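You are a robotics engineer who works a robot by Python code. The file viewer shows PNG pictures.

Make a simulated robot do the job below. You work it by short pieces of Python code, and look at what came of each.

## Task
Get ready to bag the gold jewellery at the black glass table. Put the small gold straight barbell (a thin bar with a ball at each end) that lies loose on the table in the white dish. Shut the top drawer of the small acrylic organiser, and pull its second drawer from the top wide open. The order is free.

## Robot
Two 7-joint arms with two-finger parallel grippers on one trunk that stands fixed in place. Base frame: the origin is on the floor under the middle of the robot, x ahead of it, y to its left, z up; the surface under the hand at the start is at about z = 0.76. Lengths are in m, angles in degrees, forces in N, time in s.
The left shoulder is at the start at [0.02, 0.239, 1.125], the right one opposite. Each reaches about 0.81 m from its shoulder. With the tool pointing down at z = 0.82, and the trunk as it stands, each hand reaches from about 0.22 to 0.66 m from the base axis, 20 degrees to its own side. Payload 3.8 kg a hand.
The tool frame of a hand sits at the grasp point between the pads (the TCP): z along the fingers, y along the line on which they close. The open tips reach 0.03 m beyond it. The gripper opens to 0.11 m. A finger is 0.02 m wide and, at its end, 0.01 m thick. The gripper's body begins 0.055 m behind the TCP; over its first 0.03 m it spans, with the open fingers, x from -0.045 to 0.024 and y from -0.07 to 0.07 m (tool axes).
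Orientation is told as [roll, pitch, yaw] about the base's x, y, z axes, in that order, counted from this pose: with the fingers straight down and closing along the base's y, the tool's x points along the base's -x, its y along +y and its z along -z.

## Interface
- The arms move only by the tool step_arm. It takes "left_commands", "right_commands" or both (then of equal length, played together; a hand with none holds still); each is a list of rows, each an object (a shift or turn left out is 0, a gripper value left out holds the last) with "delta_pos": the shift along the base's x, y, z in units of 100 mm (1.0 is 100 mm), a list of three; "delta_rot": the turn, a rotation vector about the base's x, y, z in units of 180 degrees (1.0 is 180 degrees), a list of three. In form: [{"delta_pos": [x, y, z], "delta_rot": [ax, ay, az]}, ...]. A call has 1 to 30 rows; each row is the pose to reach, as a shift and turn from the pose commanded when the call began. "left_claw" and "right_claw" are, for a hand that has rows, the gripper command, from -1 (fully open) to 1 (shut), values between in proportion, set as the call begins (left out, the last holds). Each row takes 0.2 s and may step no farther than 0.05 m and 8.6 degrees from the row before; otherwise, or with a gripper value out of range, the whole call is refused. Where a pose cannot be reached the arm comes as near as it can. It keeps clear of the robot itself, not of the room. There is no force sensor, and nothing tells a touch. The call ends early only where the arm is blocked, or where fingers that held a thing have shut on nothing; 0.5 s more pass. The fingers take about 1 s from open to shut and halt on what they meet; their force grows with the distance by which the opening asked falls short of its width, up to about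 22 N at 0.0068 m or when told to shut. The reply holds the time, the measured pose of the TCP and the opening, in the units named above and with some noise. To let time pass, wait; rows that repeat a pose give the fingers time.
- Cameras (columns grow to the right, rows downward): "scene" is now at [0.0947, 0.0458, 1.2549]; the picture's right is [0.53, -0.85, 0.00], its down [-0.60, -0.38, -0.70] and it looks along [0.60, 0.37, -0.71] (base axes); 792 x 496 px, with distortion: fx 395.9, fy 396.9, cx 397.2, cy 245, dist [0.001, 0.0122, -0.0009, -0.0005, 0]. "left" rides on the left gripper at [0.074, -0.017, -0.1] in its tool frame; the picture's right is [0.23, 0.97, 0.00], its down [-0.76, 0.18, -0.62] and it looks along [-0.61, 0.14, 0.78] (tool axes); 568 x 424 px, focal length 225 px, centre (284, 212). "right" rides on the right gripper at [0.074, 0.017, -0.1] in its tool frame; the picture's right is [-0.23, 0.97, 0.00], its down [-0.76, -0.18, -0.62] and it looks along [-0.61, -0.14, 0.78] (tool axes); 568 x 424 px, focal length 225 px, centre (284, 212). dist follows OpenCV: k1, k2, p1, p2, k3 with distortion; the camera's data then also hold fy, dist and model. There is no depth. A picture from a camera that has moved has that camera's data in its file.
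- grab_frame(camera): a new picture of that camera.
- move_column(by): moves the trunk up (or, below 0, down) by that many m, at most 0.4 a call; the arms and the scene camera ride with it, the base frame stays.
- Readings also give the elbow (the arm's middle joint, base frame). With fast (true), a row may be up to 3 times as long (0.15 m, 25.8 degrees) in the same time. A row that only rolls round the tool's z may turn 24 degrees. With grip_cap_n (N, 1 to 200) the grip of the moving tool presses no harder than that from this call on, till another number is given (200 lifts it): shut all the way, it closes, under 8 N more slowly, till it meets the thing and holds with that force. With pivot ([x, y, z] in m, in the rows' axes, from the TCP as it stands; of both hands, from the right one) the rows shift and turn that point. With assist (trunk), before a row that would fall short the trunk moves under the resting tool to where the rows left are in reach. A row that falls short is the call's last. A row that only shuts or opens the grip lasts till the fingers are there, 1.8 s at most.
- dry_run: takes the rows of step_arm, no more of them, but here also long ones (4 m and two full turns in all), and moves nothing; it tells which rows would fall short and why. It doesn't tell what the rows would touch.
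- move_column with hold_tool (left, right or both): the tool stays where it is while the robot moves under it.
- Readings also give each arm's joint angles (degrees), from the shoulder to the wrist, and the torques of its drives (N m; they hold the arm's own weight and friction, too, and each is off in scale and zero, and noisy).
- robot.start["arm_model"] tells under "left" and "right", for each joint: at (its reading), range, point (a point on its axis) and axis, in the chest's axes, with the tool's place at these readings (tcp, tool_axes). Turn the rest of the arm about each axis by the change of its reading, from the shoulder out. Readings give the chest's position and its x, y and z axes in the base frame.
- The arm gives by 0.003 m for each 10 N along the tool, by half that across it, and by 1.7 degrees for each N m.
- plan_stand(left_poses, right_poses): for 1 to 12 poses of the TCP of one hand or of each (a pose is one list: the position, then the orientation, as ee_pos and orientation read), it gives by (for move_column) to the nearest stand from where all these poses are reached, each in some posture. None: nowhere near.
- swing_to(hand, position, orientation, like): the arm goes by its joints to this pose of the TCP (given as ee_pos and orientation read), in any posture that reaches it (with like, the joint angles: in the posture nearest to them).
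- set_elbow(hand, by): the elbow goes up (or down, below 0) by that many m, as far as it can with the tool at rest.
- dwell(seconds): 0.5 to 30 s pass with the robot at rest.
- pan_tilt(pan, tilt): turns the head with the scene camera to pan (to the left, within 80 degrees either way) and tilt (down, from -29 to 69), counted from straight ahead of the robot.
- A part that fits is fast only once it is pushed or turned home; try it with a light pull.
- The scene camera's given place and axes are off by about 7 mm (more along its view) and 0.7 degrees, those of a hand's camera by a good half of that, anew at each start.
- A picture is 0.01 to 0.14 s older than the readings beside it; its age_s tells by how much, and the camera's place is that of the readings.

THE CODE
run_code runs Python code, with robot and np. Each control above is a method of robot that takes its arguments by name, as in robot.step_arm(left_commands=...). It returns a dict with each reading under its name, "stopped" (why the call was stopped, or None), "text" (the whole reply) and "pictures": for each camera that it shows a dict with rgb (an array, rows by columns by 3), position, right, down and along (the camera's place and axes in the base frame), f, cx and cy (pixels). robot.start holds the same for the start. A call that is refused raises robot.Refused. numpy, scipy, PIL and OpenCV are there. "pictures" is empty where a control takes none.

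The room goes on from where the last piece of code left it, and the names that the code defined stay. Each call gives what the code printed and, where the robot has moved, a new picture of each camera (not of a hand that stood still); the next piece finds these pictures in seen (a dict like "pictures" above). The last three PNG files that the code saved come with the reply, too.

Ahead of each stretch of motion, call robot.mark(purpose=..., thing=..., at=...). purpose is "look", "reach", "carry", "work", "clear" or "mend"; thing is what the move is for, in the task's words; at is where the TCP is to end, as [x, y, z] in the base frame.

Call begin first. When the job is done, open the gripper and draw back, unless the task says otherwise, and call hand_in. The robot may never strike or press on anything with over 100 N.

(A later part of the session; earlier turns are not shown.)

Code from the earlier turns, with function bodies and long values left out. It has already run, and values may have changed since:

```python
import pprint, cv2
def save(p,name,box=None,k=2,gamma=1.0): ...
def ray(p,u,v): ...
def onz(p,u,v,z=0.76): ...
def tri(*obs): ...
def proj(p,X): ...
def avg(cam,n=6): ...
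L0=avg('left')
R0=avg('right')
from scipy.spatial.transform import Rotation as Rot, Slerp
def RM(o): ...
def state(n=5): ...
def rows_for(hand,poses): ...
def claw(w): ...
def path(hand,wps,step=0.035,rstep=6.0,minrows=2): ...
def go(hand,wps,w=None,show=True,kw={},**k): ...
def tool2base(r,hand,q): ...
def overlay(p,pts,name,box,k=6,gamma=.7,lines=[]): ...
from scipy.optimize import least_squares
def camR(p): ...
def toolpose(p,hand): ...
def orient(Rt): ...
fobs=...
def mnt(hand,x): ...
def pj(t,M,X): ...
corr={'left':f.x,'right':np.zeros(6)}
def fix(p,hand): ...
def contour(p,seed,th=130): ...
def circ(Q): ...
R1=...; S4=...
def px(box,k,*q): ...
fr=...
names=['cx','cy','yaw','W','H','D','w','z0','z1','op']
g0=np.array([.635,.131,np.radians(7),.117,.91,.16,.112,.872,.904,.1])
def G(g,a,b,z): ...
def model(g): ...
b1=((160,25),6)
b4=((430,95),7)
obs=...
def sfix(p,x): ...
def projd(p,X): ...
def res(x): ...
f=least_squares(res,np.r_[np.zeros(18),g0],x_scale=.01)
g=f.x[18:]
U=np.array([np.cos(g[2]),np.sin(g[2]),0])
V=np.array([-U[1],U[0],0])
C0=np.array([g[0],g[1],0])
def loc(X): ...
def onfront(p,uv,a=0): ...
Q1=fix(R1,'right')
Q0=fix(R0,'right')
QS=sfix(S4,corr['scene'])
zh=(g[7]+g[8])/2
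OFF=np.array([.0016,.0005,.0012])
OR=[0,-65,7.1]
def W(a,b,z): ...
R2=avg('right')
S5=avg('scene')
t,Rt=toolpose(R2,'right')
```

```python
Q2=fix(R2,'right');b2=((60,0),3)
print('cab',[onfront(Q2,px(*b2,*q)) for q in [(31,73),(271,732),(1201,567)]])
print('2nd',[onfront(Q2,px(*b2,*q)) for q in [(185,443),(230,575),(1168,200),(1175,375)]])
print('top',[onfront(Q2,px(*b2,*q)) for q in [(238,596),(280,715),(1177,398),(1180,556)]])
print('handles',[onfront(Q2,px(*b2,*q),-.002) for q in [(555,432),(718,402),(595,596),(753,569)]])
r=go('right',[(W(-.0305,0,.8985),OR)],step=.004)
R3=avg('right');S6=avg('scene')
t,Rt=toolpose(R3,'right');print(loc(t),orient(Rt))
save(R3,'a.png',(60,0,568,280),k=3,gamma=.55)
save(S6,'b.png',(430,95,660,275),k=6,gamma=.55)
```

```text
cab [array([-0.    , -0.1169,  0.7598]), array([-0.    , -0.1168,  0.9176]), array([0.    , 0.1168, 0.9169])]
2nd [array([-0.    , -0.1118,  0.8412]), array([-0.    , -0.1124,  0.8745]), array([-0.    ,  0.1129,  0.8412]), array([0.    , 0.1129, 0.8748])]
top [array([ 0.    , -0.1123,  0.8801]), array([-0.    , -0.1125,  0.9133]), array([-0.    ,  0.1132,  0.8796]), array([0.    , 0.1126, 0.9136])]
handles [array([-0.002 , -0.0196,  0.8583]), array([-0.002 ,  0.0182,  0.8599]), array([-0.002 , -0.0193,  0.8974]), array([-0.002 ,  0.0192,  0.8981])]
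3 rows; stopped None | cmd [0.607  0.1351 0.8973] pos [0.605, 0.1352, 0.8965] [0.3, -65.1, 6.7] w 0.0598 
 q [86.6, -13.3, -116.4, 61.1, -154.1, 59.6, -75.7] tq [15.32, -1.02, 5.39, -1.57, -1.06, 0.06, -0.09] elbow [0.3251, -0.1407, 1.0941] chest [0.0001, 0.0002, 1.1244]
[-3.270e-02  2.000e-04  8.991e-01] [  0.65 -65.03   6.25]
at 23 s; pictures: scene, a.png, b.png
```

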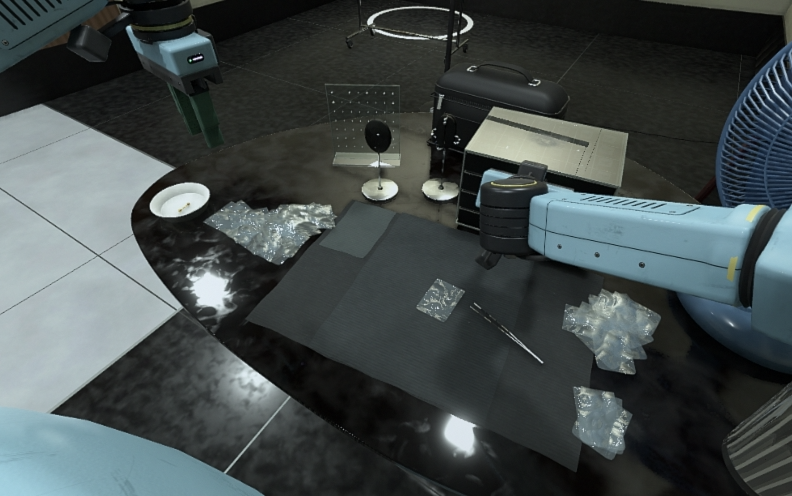

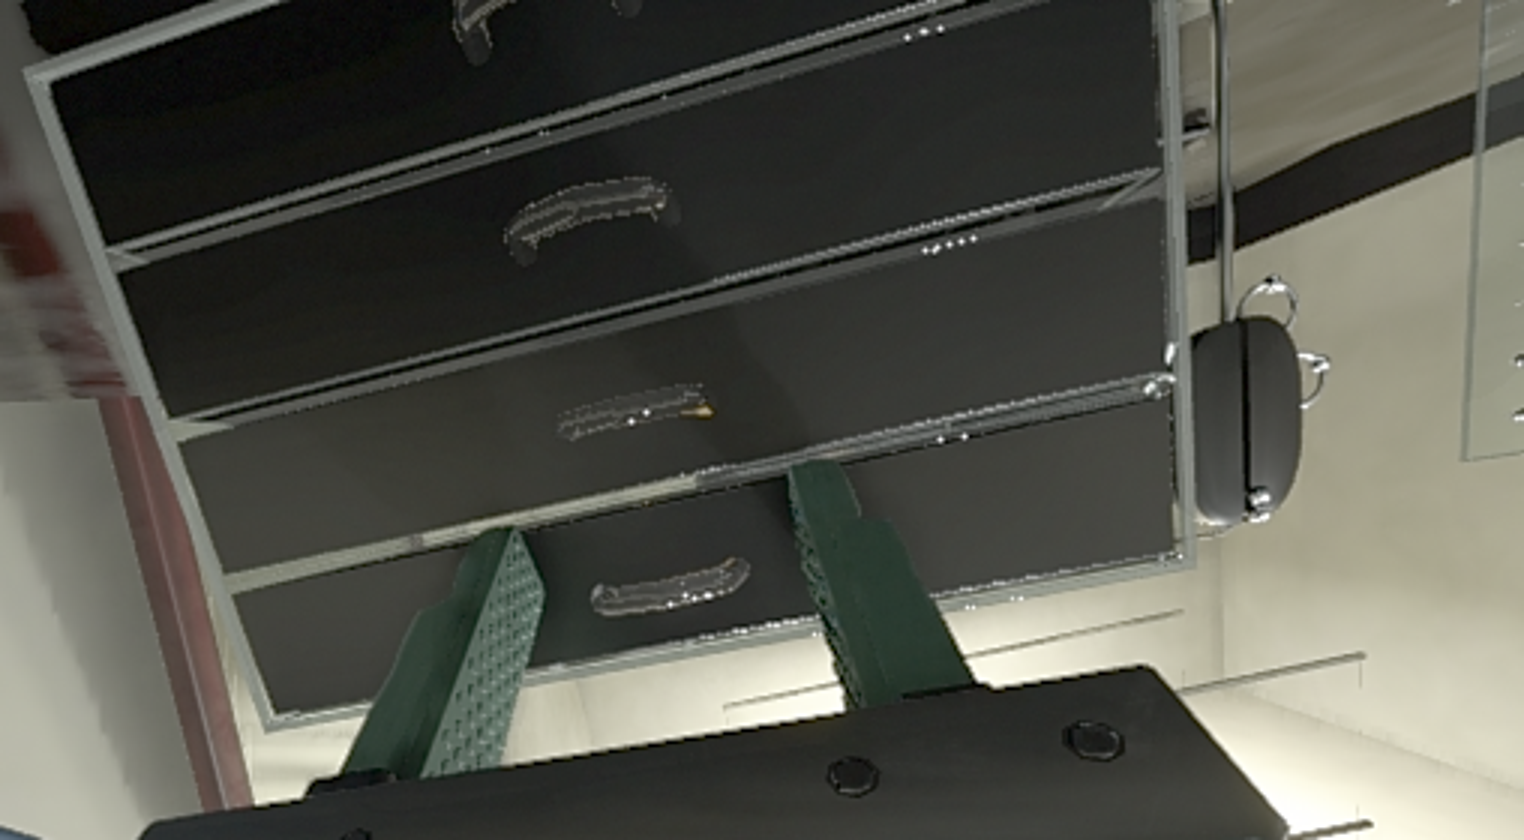

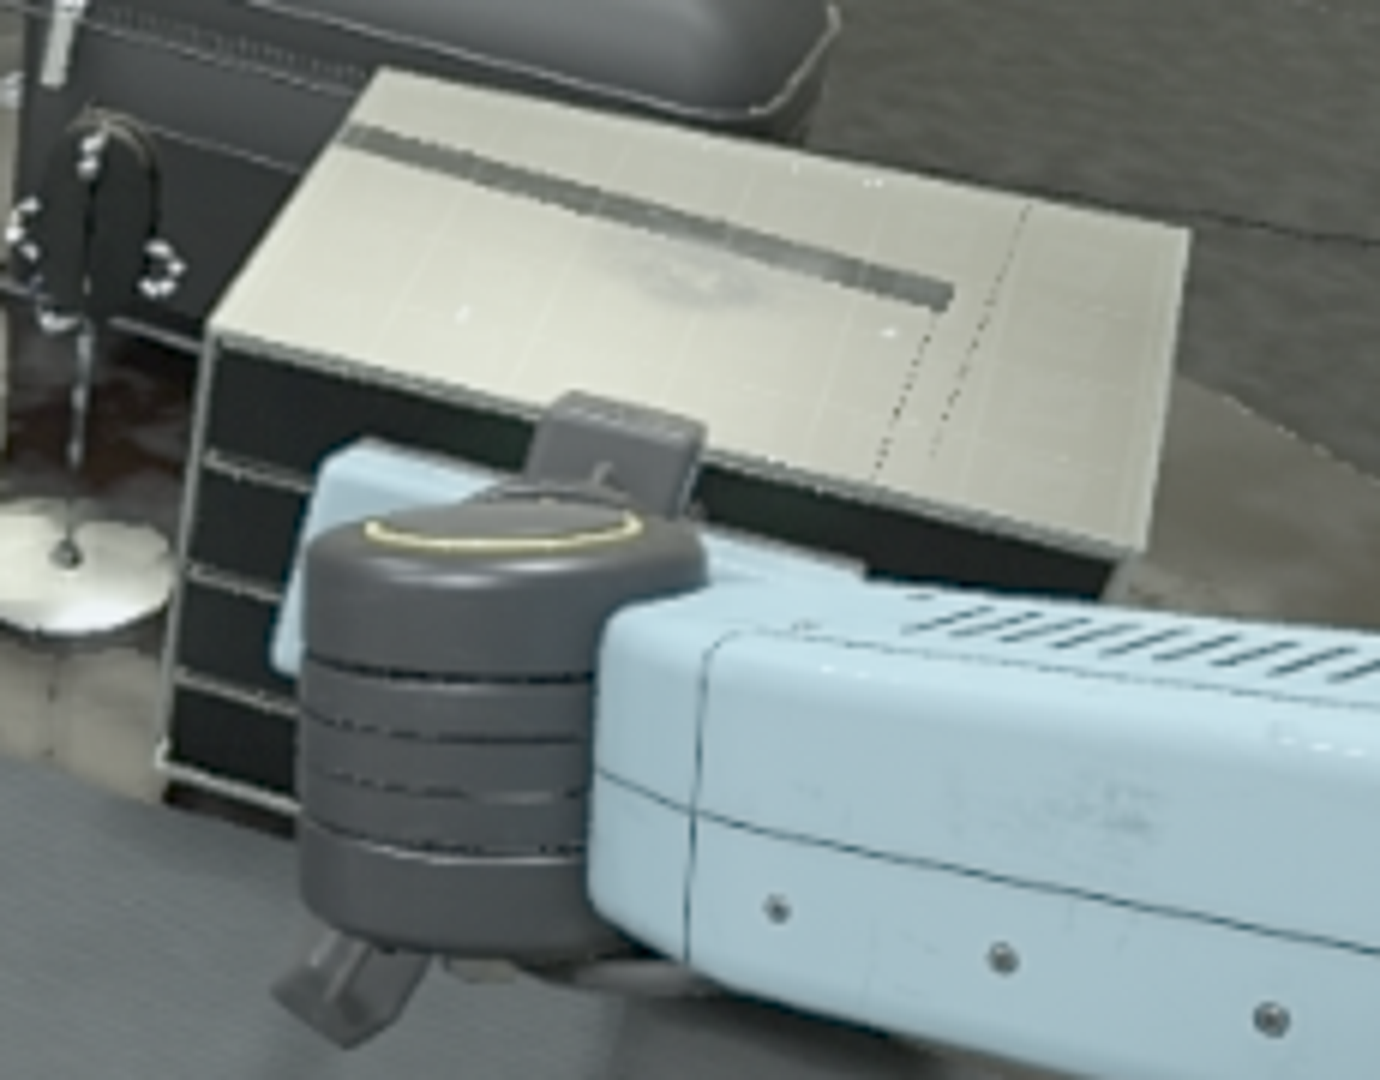

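```python
robot.mark(purpose='reach',thing='second drawer from the top',at=W(-.0335,0,.867).tolist())
r=go('right',[(W(-.040,0,.895),OR),(W(-.041,0,.872),OR),(W(-.0335,0,.867),OR)],step=.010,w=.055)
R4=avg('right')
t,Rt=toolpose(R4,'right');print(loc(t),orient(Rt))
save(R4,'a.png',(180,100,420,260),k=6,gamma=.5)
```

```text
6 rows; stopped None | cmd [0.604  0.1347 0.8658] pos [0.6035, 0.1353, 0.8669] [0.3, -65.1, 6.7] w 0.0549 
 q [83.1, -14.5, -118.4, 57.8, -156.8, 58.1, -73.5] tq [14.18, -1.89, 4.83, -1.93, -0.9, 0.05, -0.01] elbow [0.3215, -0.1314, 1.0704] chest [0.0006, 0.0003, 1.1244]
[-0.0354  0.0017  0.8679] [  0.28 -65.16   6.7 ]
at 24 s; pictures: scene, right, a.png
```

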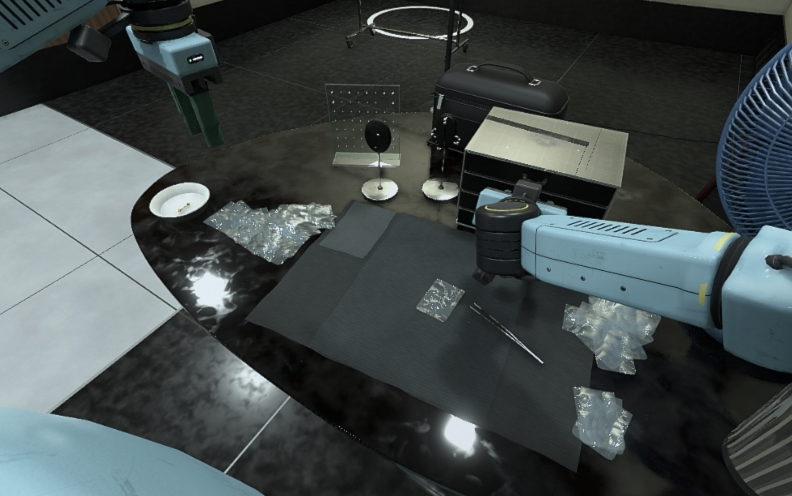

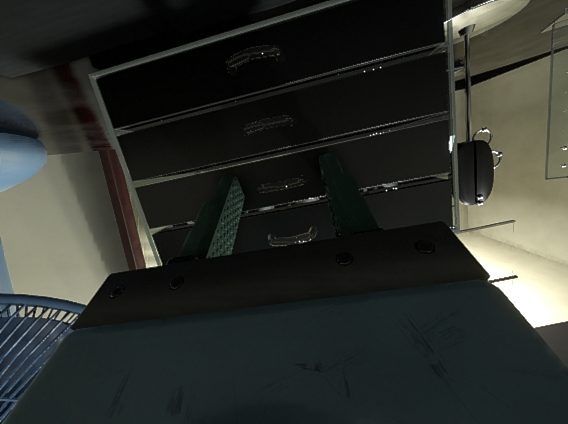

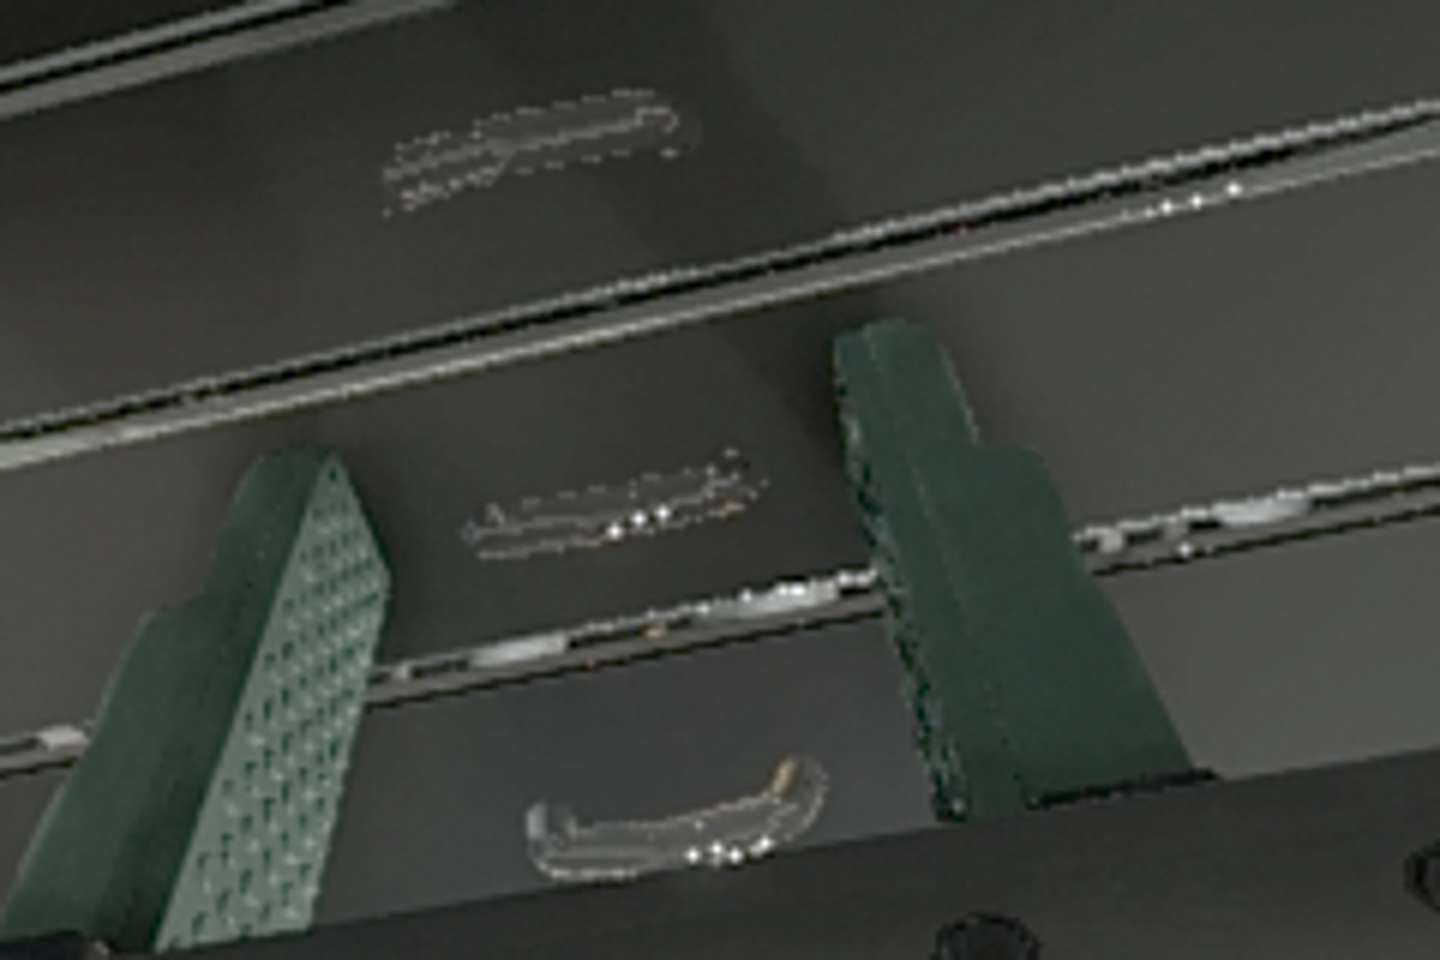

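```python
r=go('right',[(W(-.0318,-.0007,.866),OR)],minrows=3,w=0,kw={'grip_cap_n':16})
R5=avg('right');S7=avg('scene')
t,Rt=toolpose(R5,'right');print(loc(t),orient(Rt))
save(R5,'a.png',(180,100,420,260),k=6,gamma=.5)
print(robot.dry_run(right_commands=rows_for('right',path('right',[(W(-.17,-.0007,.866),OR),(W(-.21,0,.89),OR)],step=.01)))['text'])
```

```text
3 rows; stopped None | cmd [0.6058 0.1343 0.8648] pos [0.6048, 0.1357, 0.8652] [0.3, -64.9, 6.7] w 0.0359 
 q [82.9, -14.5, -118.5, 57.7, -156.9, 57.7, -73.5] tq [16.3, -0.94, 4.84, -1.86, -1.04, 0.22, -0.05] elbow [0.3215, -0.1314, 1.0704] chest [0.0003, 0.0003, 1.1244]
[-3.390e-02  8.000e-04  8.676e-01] [  0.48 -65.     6.56]
every row is in reach
at 26 s; pictures: scene, right, a.png
```

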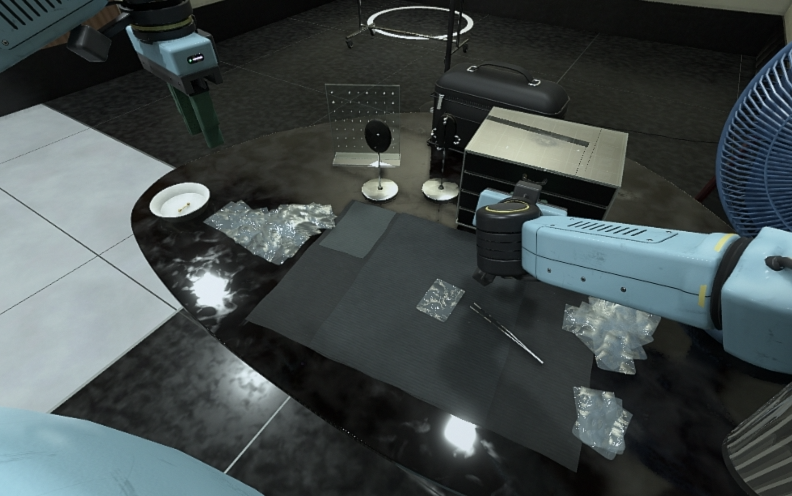

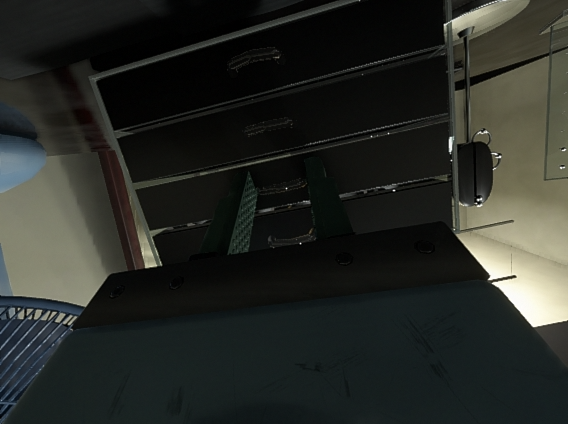

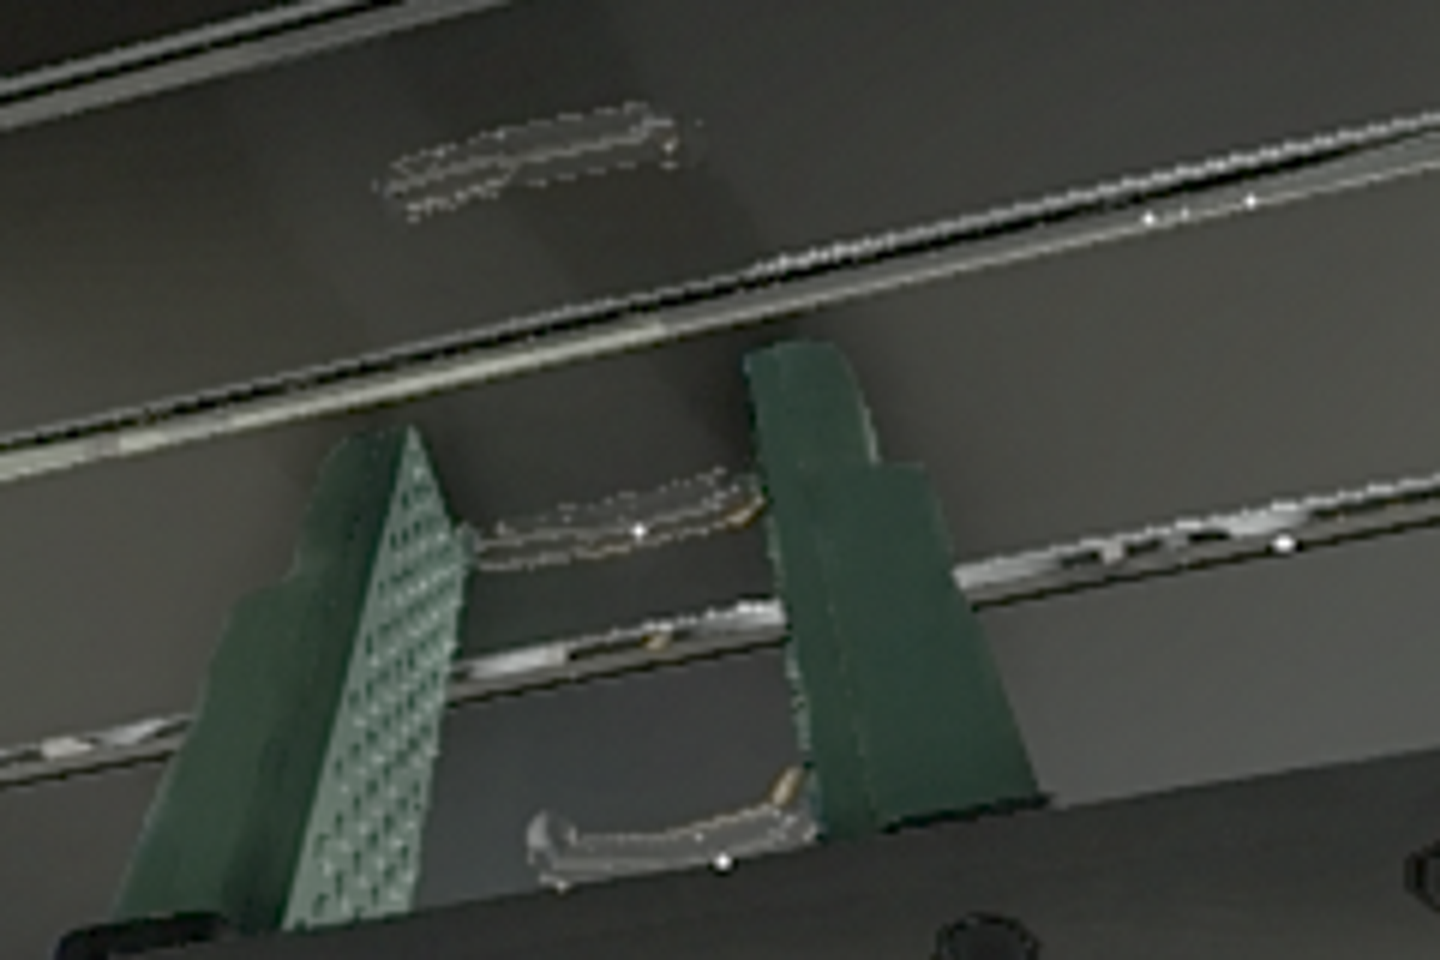

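```python
robot.mark(purpose='work',thing='second drawer from the top',at=W(-.15,0,.8665).tolist())
r=go('right',[(W(-.144,0,.8665),OR)],step=.009)
R6=avg('right');S8=avg('scene')
t,Rt=toolpose(R6,'right');print(loc(t),orient(Rt))
save(R6,'a.png',(60,0,568,280),k=3,gamma=.55)
save(S8,'b.png',(430,95,660,295),k=6,gamma=.55)
```

```text
14 rows; stopped None | cmd [0.4944 0.1211 0.8653] pos [0.4939, 0.1205, 0.864] [0.3, -65.0, 6.7] w 0.0359 
 q [85.4, -8.7, -118.2, 87.6, -161.1, 79.8, -64.0] tq [13.14, 0.05, 6.36, -0.13, -0.67, 0.51, -0.09] elbow [0.3343, -0.1616, 1.0844] chest [0.0006, 0.0004, 1.1246]
[-0.1442  0.      0.8655] [  0.79 -65.08   6.29]
at 29 s; pictures: scene, right, a.png, b.png
```

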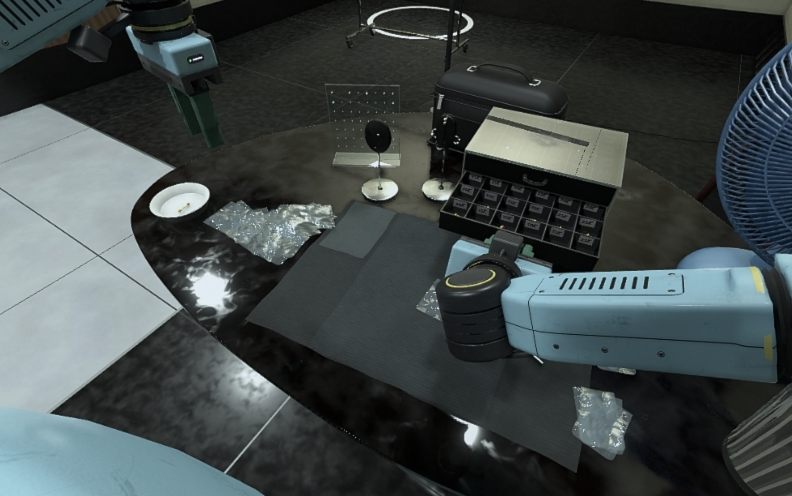

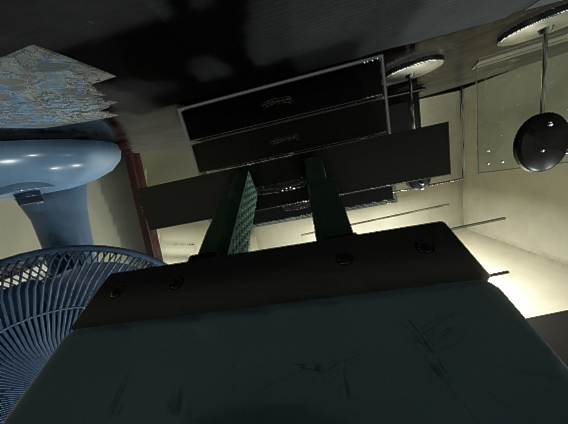

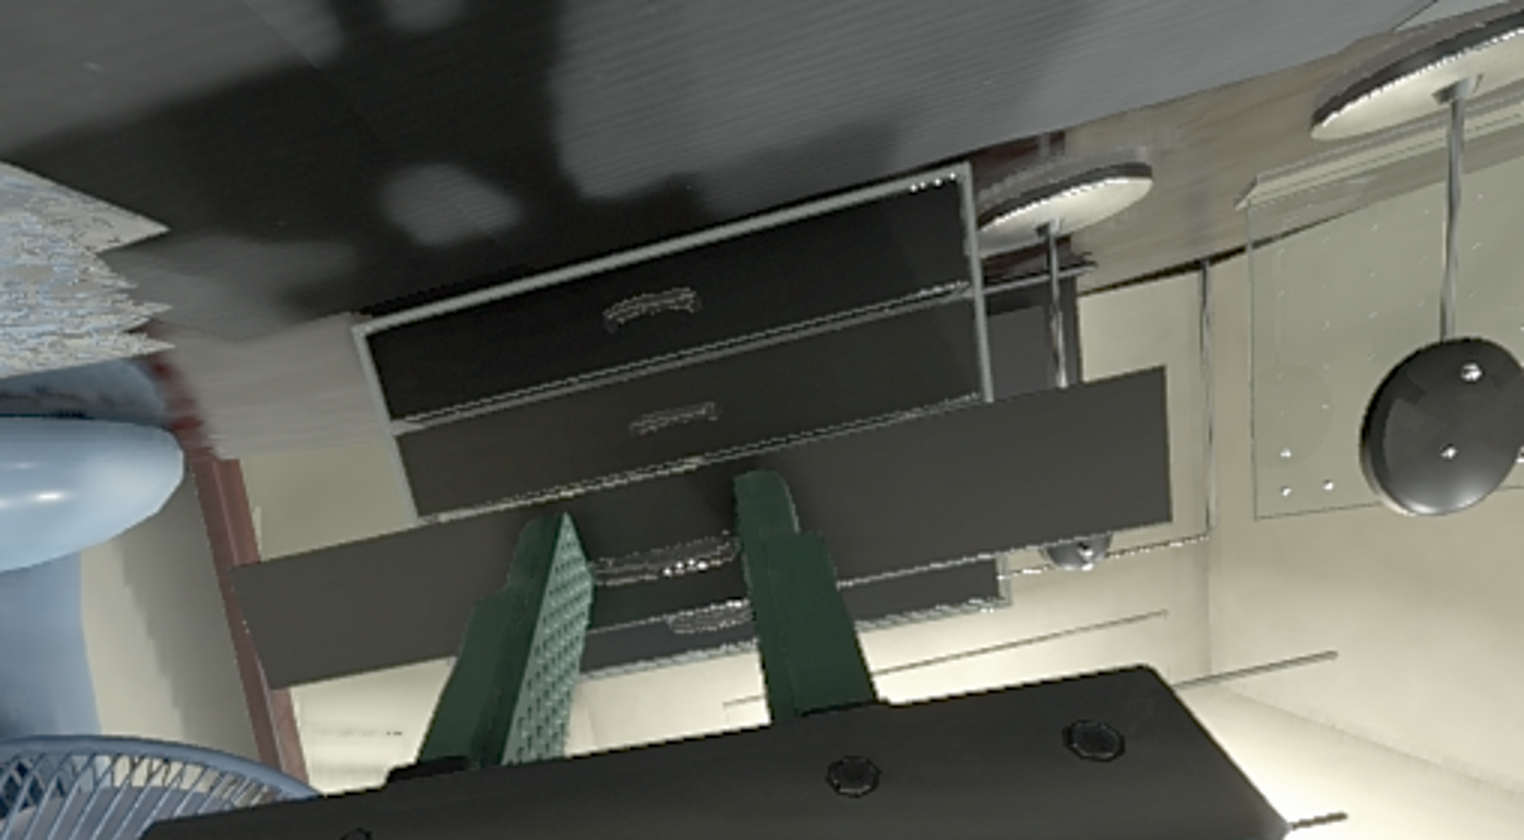

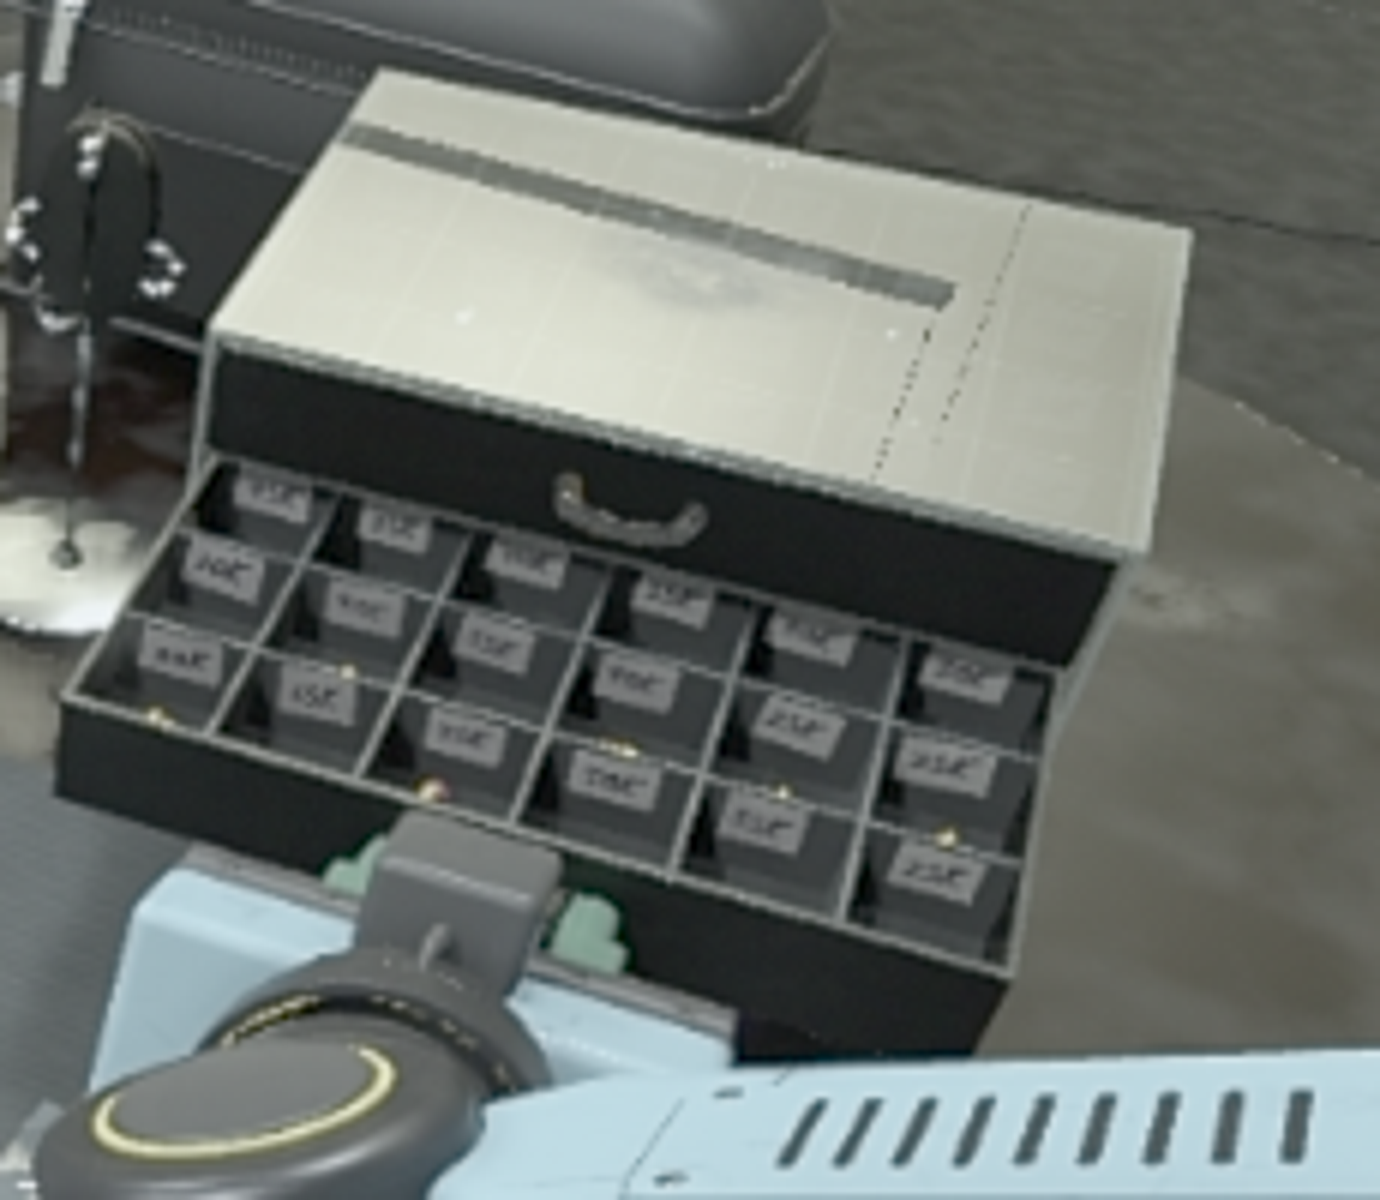

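```python
r=go('right',[(W(-.158,0,.867),OR)],step=.006)
R7=avg('right');S9=avg('scene')
t,Rt=toolpose(R7,'right');print(loc(t),orient(Rt))
def shift(A,B,box):
    a,b=[p['rgb'][box[1]:box[3],box[0]:box[2]].mean(2).astype(np.float32) for p in (A,B)]
    return cv2.findTransformECC(a,b,np.eye(2,3,dtype=np.float32),cv2.MOTION_TRANSLATION,(3,100,1e-6),None,3)[1][:,2].round(2)
BX=[(456,140,480,160),(605,172,630,192),(615,124,638,146),(362,175,402,205)]
print([shift(S8,S9,b) for b in BX])
save(R7,'a.png',(60,0,568,280),k=3,gamma=.55)
save(S9,'b.png',(430,95,660,295),k=6,gamma=.55)
```

```text
4 rows; stopped None | cmd [0.4805 0.1193 0.8658] pos [0.4802, 0.1189, 0.8655] [0.3, -65.0, 6.7] w 0.0359 
 q [85.5, -8.6, -118.4, 90.5, -161.2, 82.4, -62.9] tq [13.12, -0.8, 6.16, -0.15, -0.69, 0.38, -0.12] elbow [0.3327, -0.1673, 1.0848] chest [0.0006, 0.0004, 1.1246]
[-1.588e-01  2.000e-04  8.669e-01] [  0.18 -65.08   6.87]
[array([-0.01, -0.01], dtype=float32), array([ 0., -0.], dtype=float32), array([-0.01, -0.  ], dtype=float32), array([-0.  , -0.02], dtype=float32)]
at 30 s; pictures: scene, right, a.png, b.png
```

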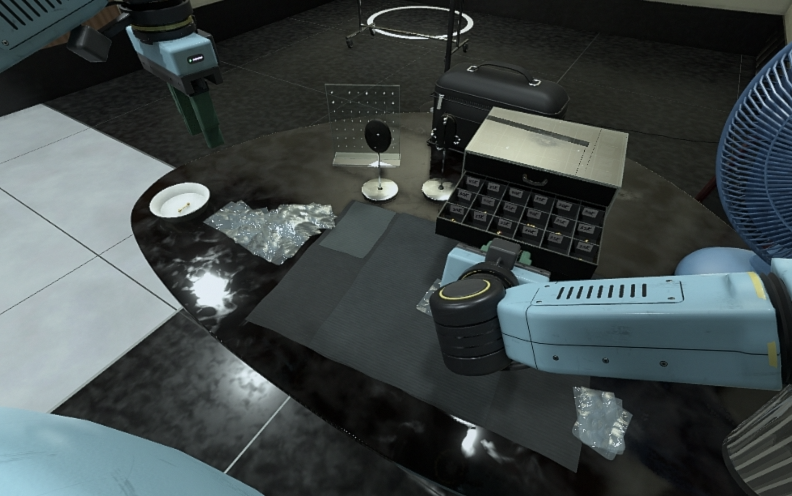

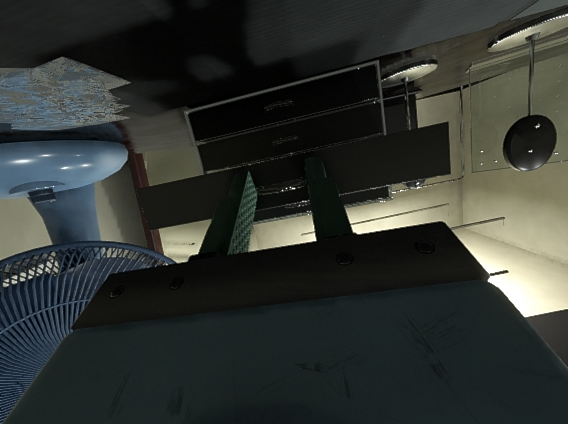

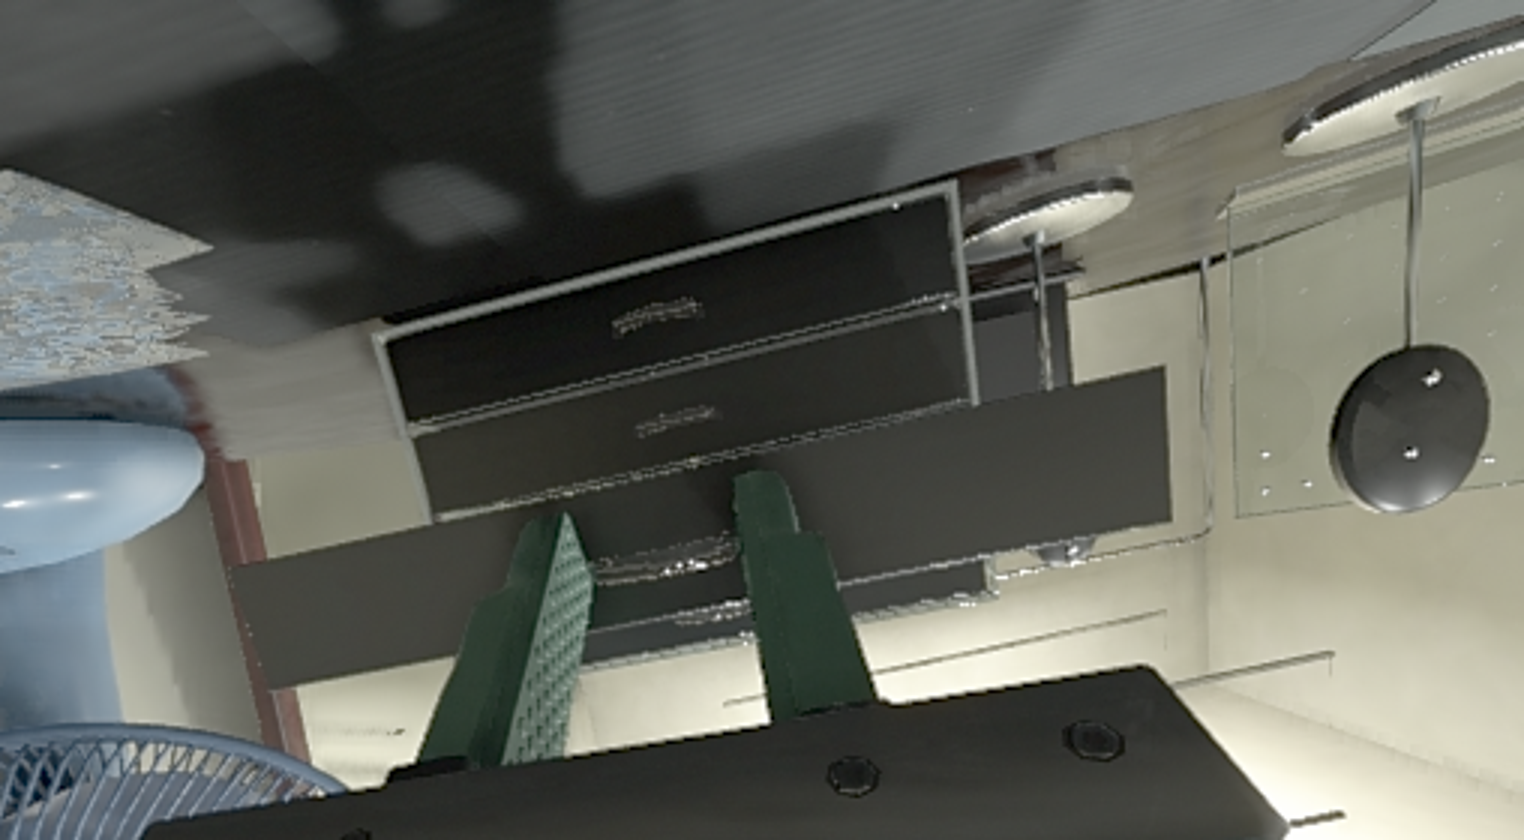

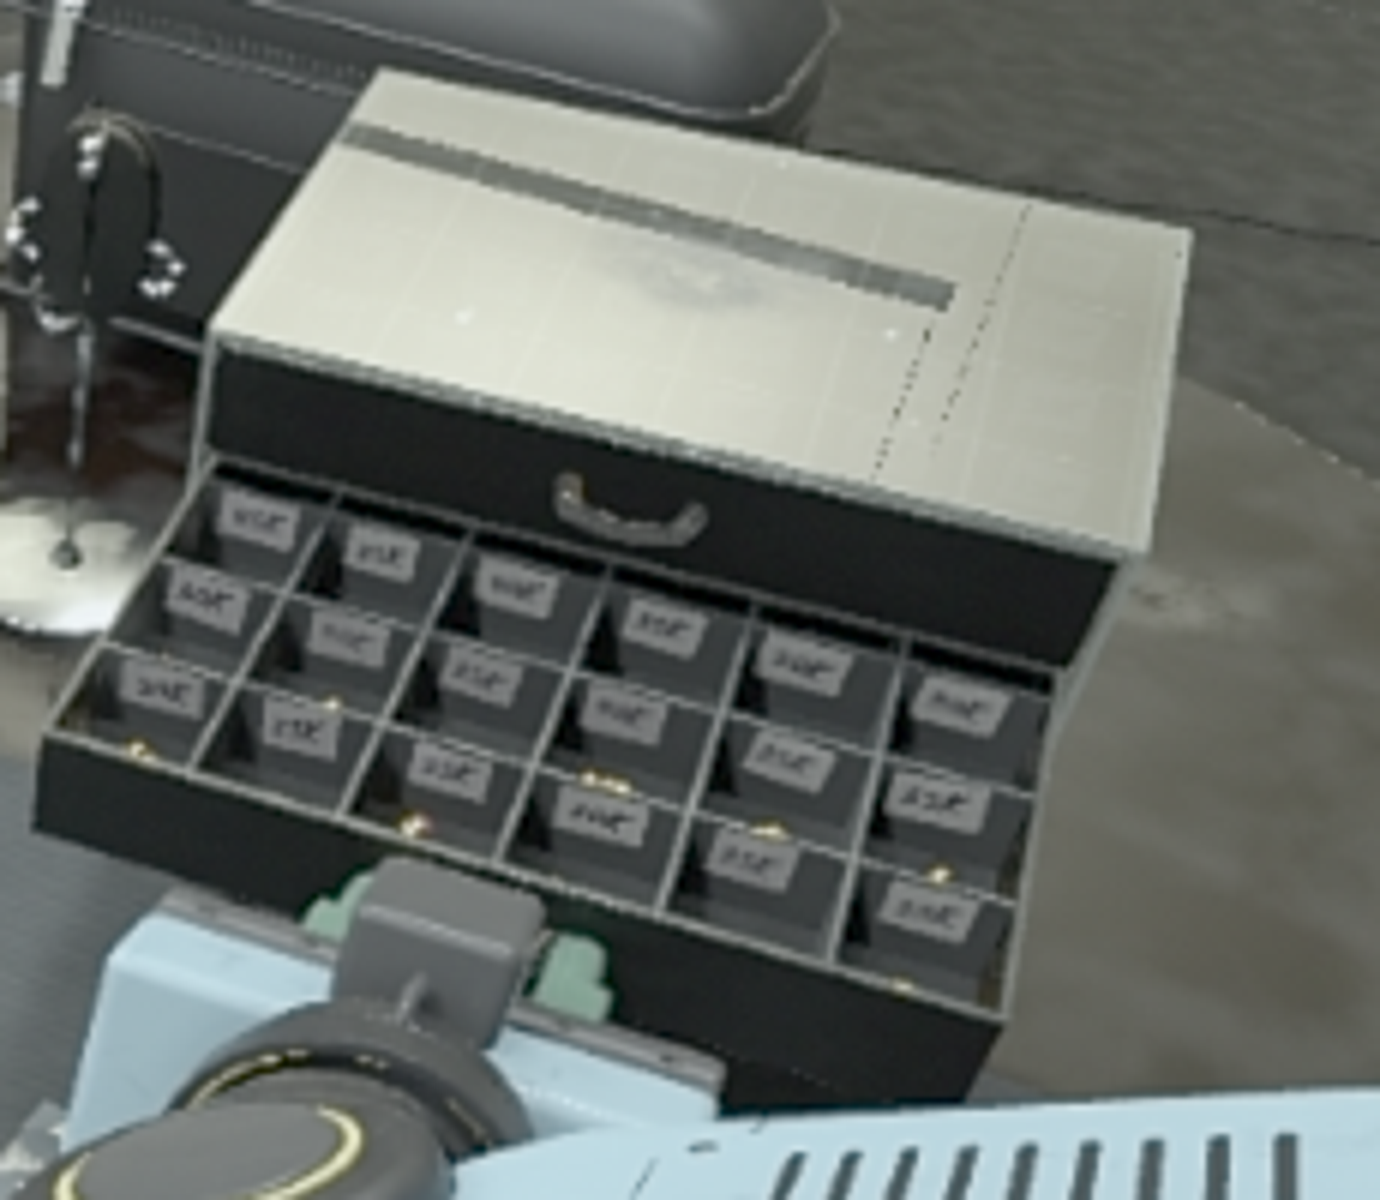

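```python
r=go('right',[(W(-.167,0,.867),OR)],step=.005)
R8=avg('right');S10=avg('scene')
t,Rt=toolpose(R8,'right');print(loc(t),orient(Rt))
print([shift(S9,S10,b) for b in BX])
save(R8,'a.png',(60,0,568,280),k=3,gamma=.55)
save(S10,'b.png',(430,95,660,295),k=6,gamma=.55)
```

```text
3 rows; stopped None | cmd [0.4715 0.1182 0.8658] pos [0.4719, 0.1185, 0.865] [0.3, -65.1, 6.6] w 0.0359 
 q [85.5, -8.6, -118.5, 92.0, -161.2, 83.9, -62.3] tq [12.26, -2.57, 6.07, 1.13, -0.84, 0.26, -0.07] elbow [0.3327, -0.1673, 1.0848] chest [0.0007, 0.0002, 1.1246]
[-1.664e-01  4.000e-04  8.666e-01] [  0.64 -65.09   6.44]
[array([-0.14, -0.01], dtype=float32), array([-0.12, -0.02], dtype=float32), array([-0.12, -0.02], dtype=float32), array([-0.07,  0.01], dtype=float32)]
at 31 s; pictures: scene, right, a.png, b.png
```

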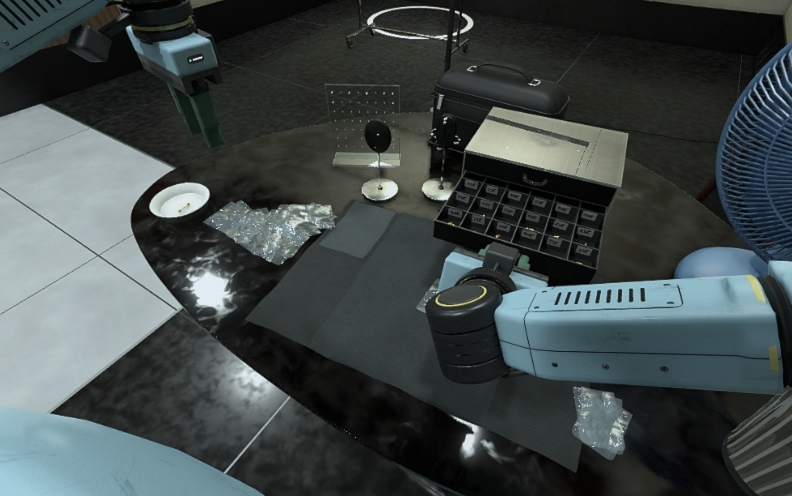

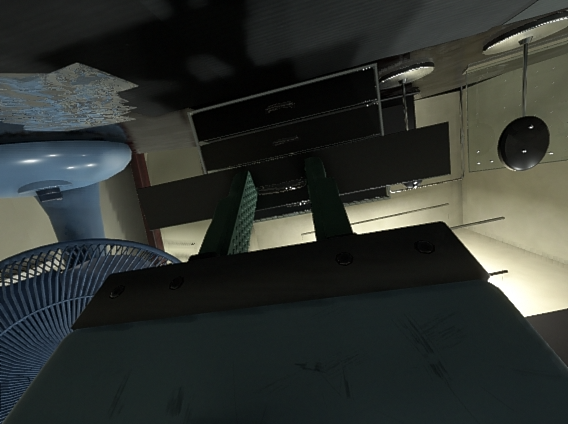

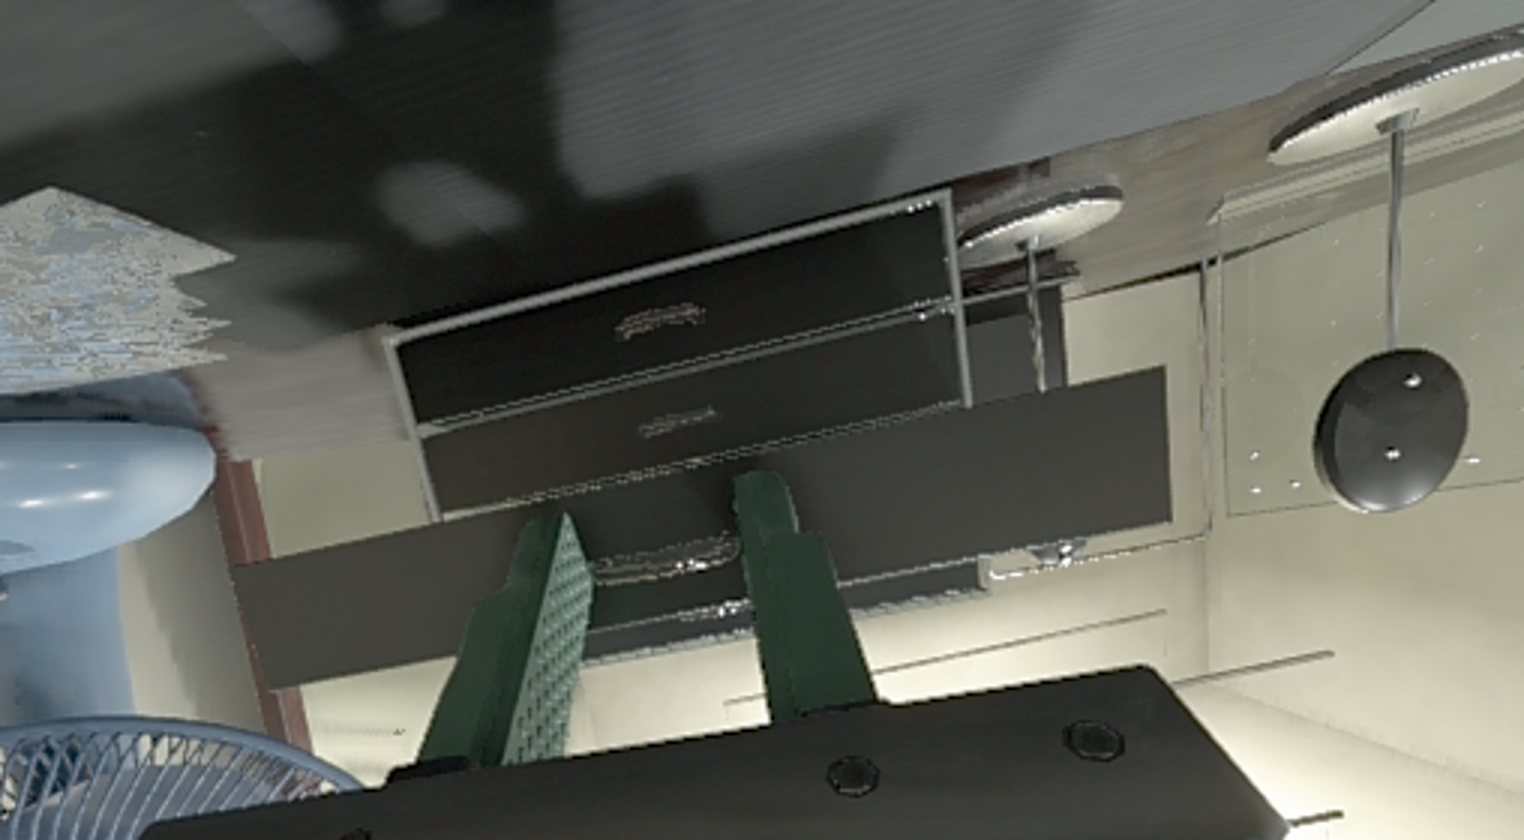

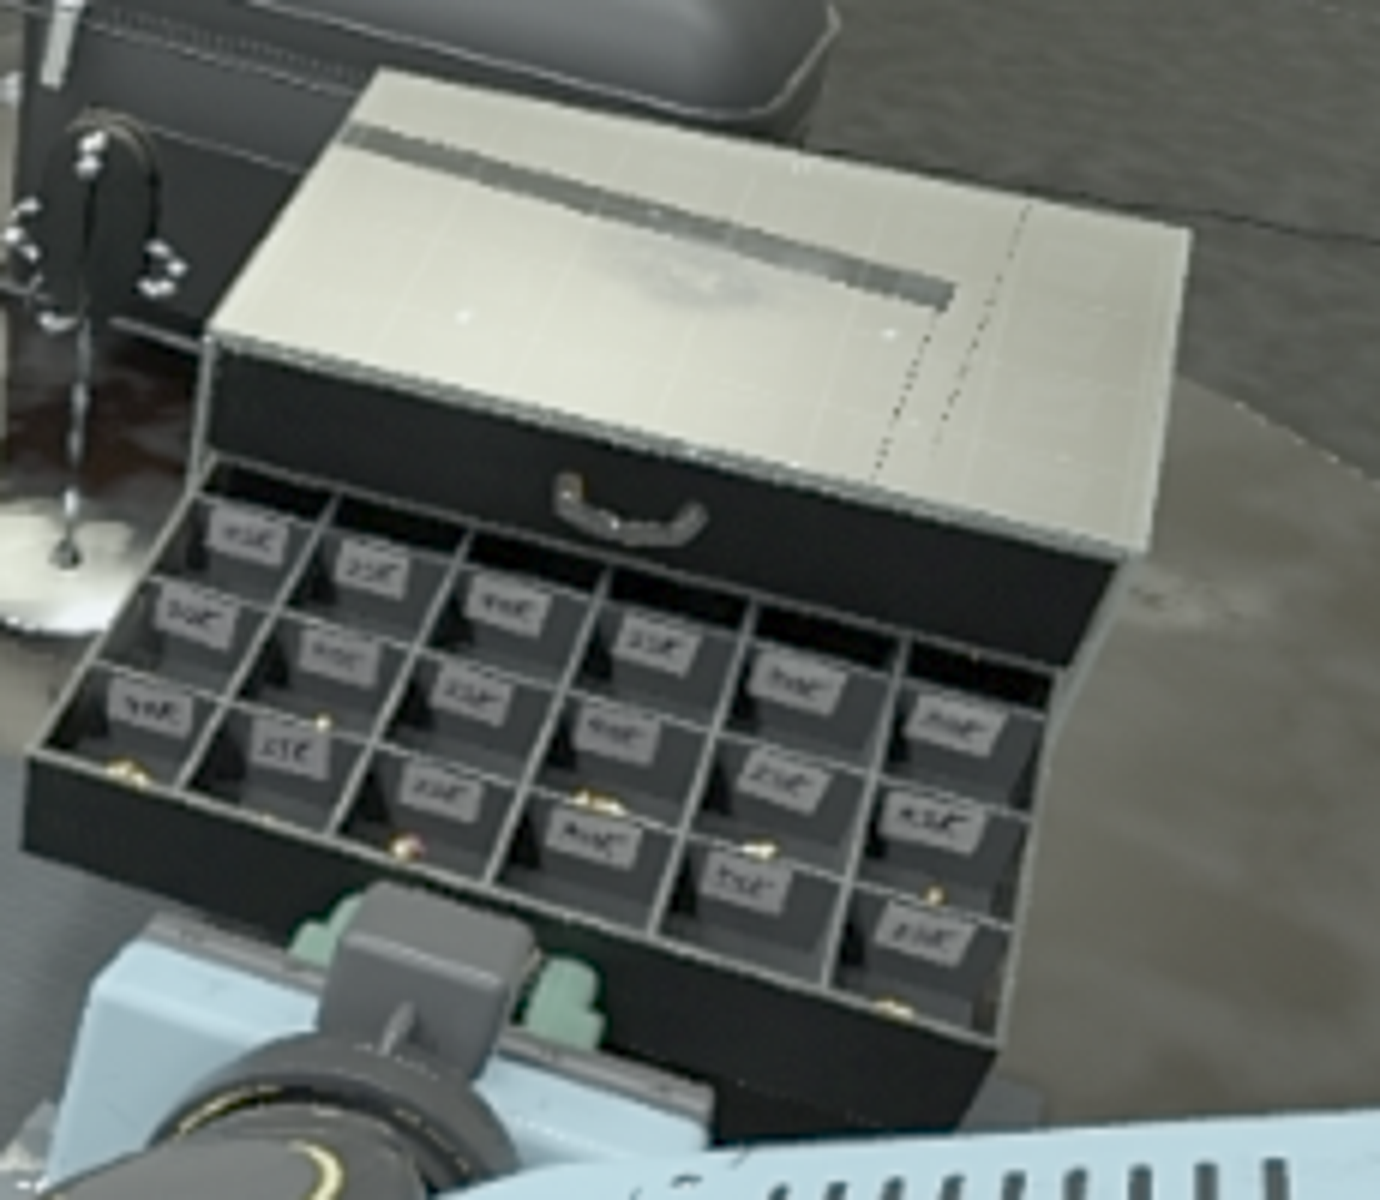

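```python
wp=[(W(-.195,0,.869),OR),(W(-.25,-.03,.905),[0,-58,7.1])]
d=robot.dry_run(right_commands=rows_for('right',path('right',wp,step=.025)))['text'];print(d)
robot.mark(purpose='clear',thing='second drawer from the top',at=wp[-1][0].tolist())
r=go('right',[(W(-.167,0,.867),OR)],w=.07)
if 'every row' in d and r['right_width']>.05:
    r=go('right',wp,step=.025,w=.11)
R9=avg('right');S11=avg('scene');L9=avg('left')
print([shift(S9,S11,b) for b in BX],shift(S10,S11,(428,212,450,240)))
save(R9,'a.png',(60,0,568,280),k=3,gamma=.55)
save(S11,'b.png',(420,95,660,305),k=6,gamma=.55)
save(L9,'c.png',(365,60,485,170),k=7,gamma=1.2)
```

```text
every row is in reach
2 rows; stopped None | cmd [0.4715 0.1182 0.8658] pos [0.4718, 0.1186, 0.865] [0.3, -65.1, 6.6] w 0.0696 
 q [85.5, -8.6, -118.5, 92.0, -161.2, 83.9, -62.3] tq [12.75, -0.89, 6.37, -0.25, -0.88, 0.32, -0.14] elbow [0.3327, -0.1673, 1.0848] chest [0.0006, 0.0003, 1.1246]
6 rows; stopped None | cmd [0.3929 0.0782 0.9038] pos [0.3937, 0.0783, 0.9034] [-0.3, -58.1, 7.4] w 0.1097 
 q [93.7, -4.2, -115.5, 114.5, -149.5, 94.3, -57.2] tq [11.2, 0.01, 6.17, 0.14, -0.73, 0.3, -0.16] elbow [0.3427, -0.1891, 1.134] chest [0.0009, 0.0005, 1.1249]
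[array([-0.07, -0.01], dtype=float32), array([-0.01,  0.02], dtype=float32), array([0.02, 0.  ], dtype=float32), array([-0.05,  0.02], dtype=float32)] [0.06 0.12]
at 34 s; pictures: scene, right, a.png, b.png, c.png
```

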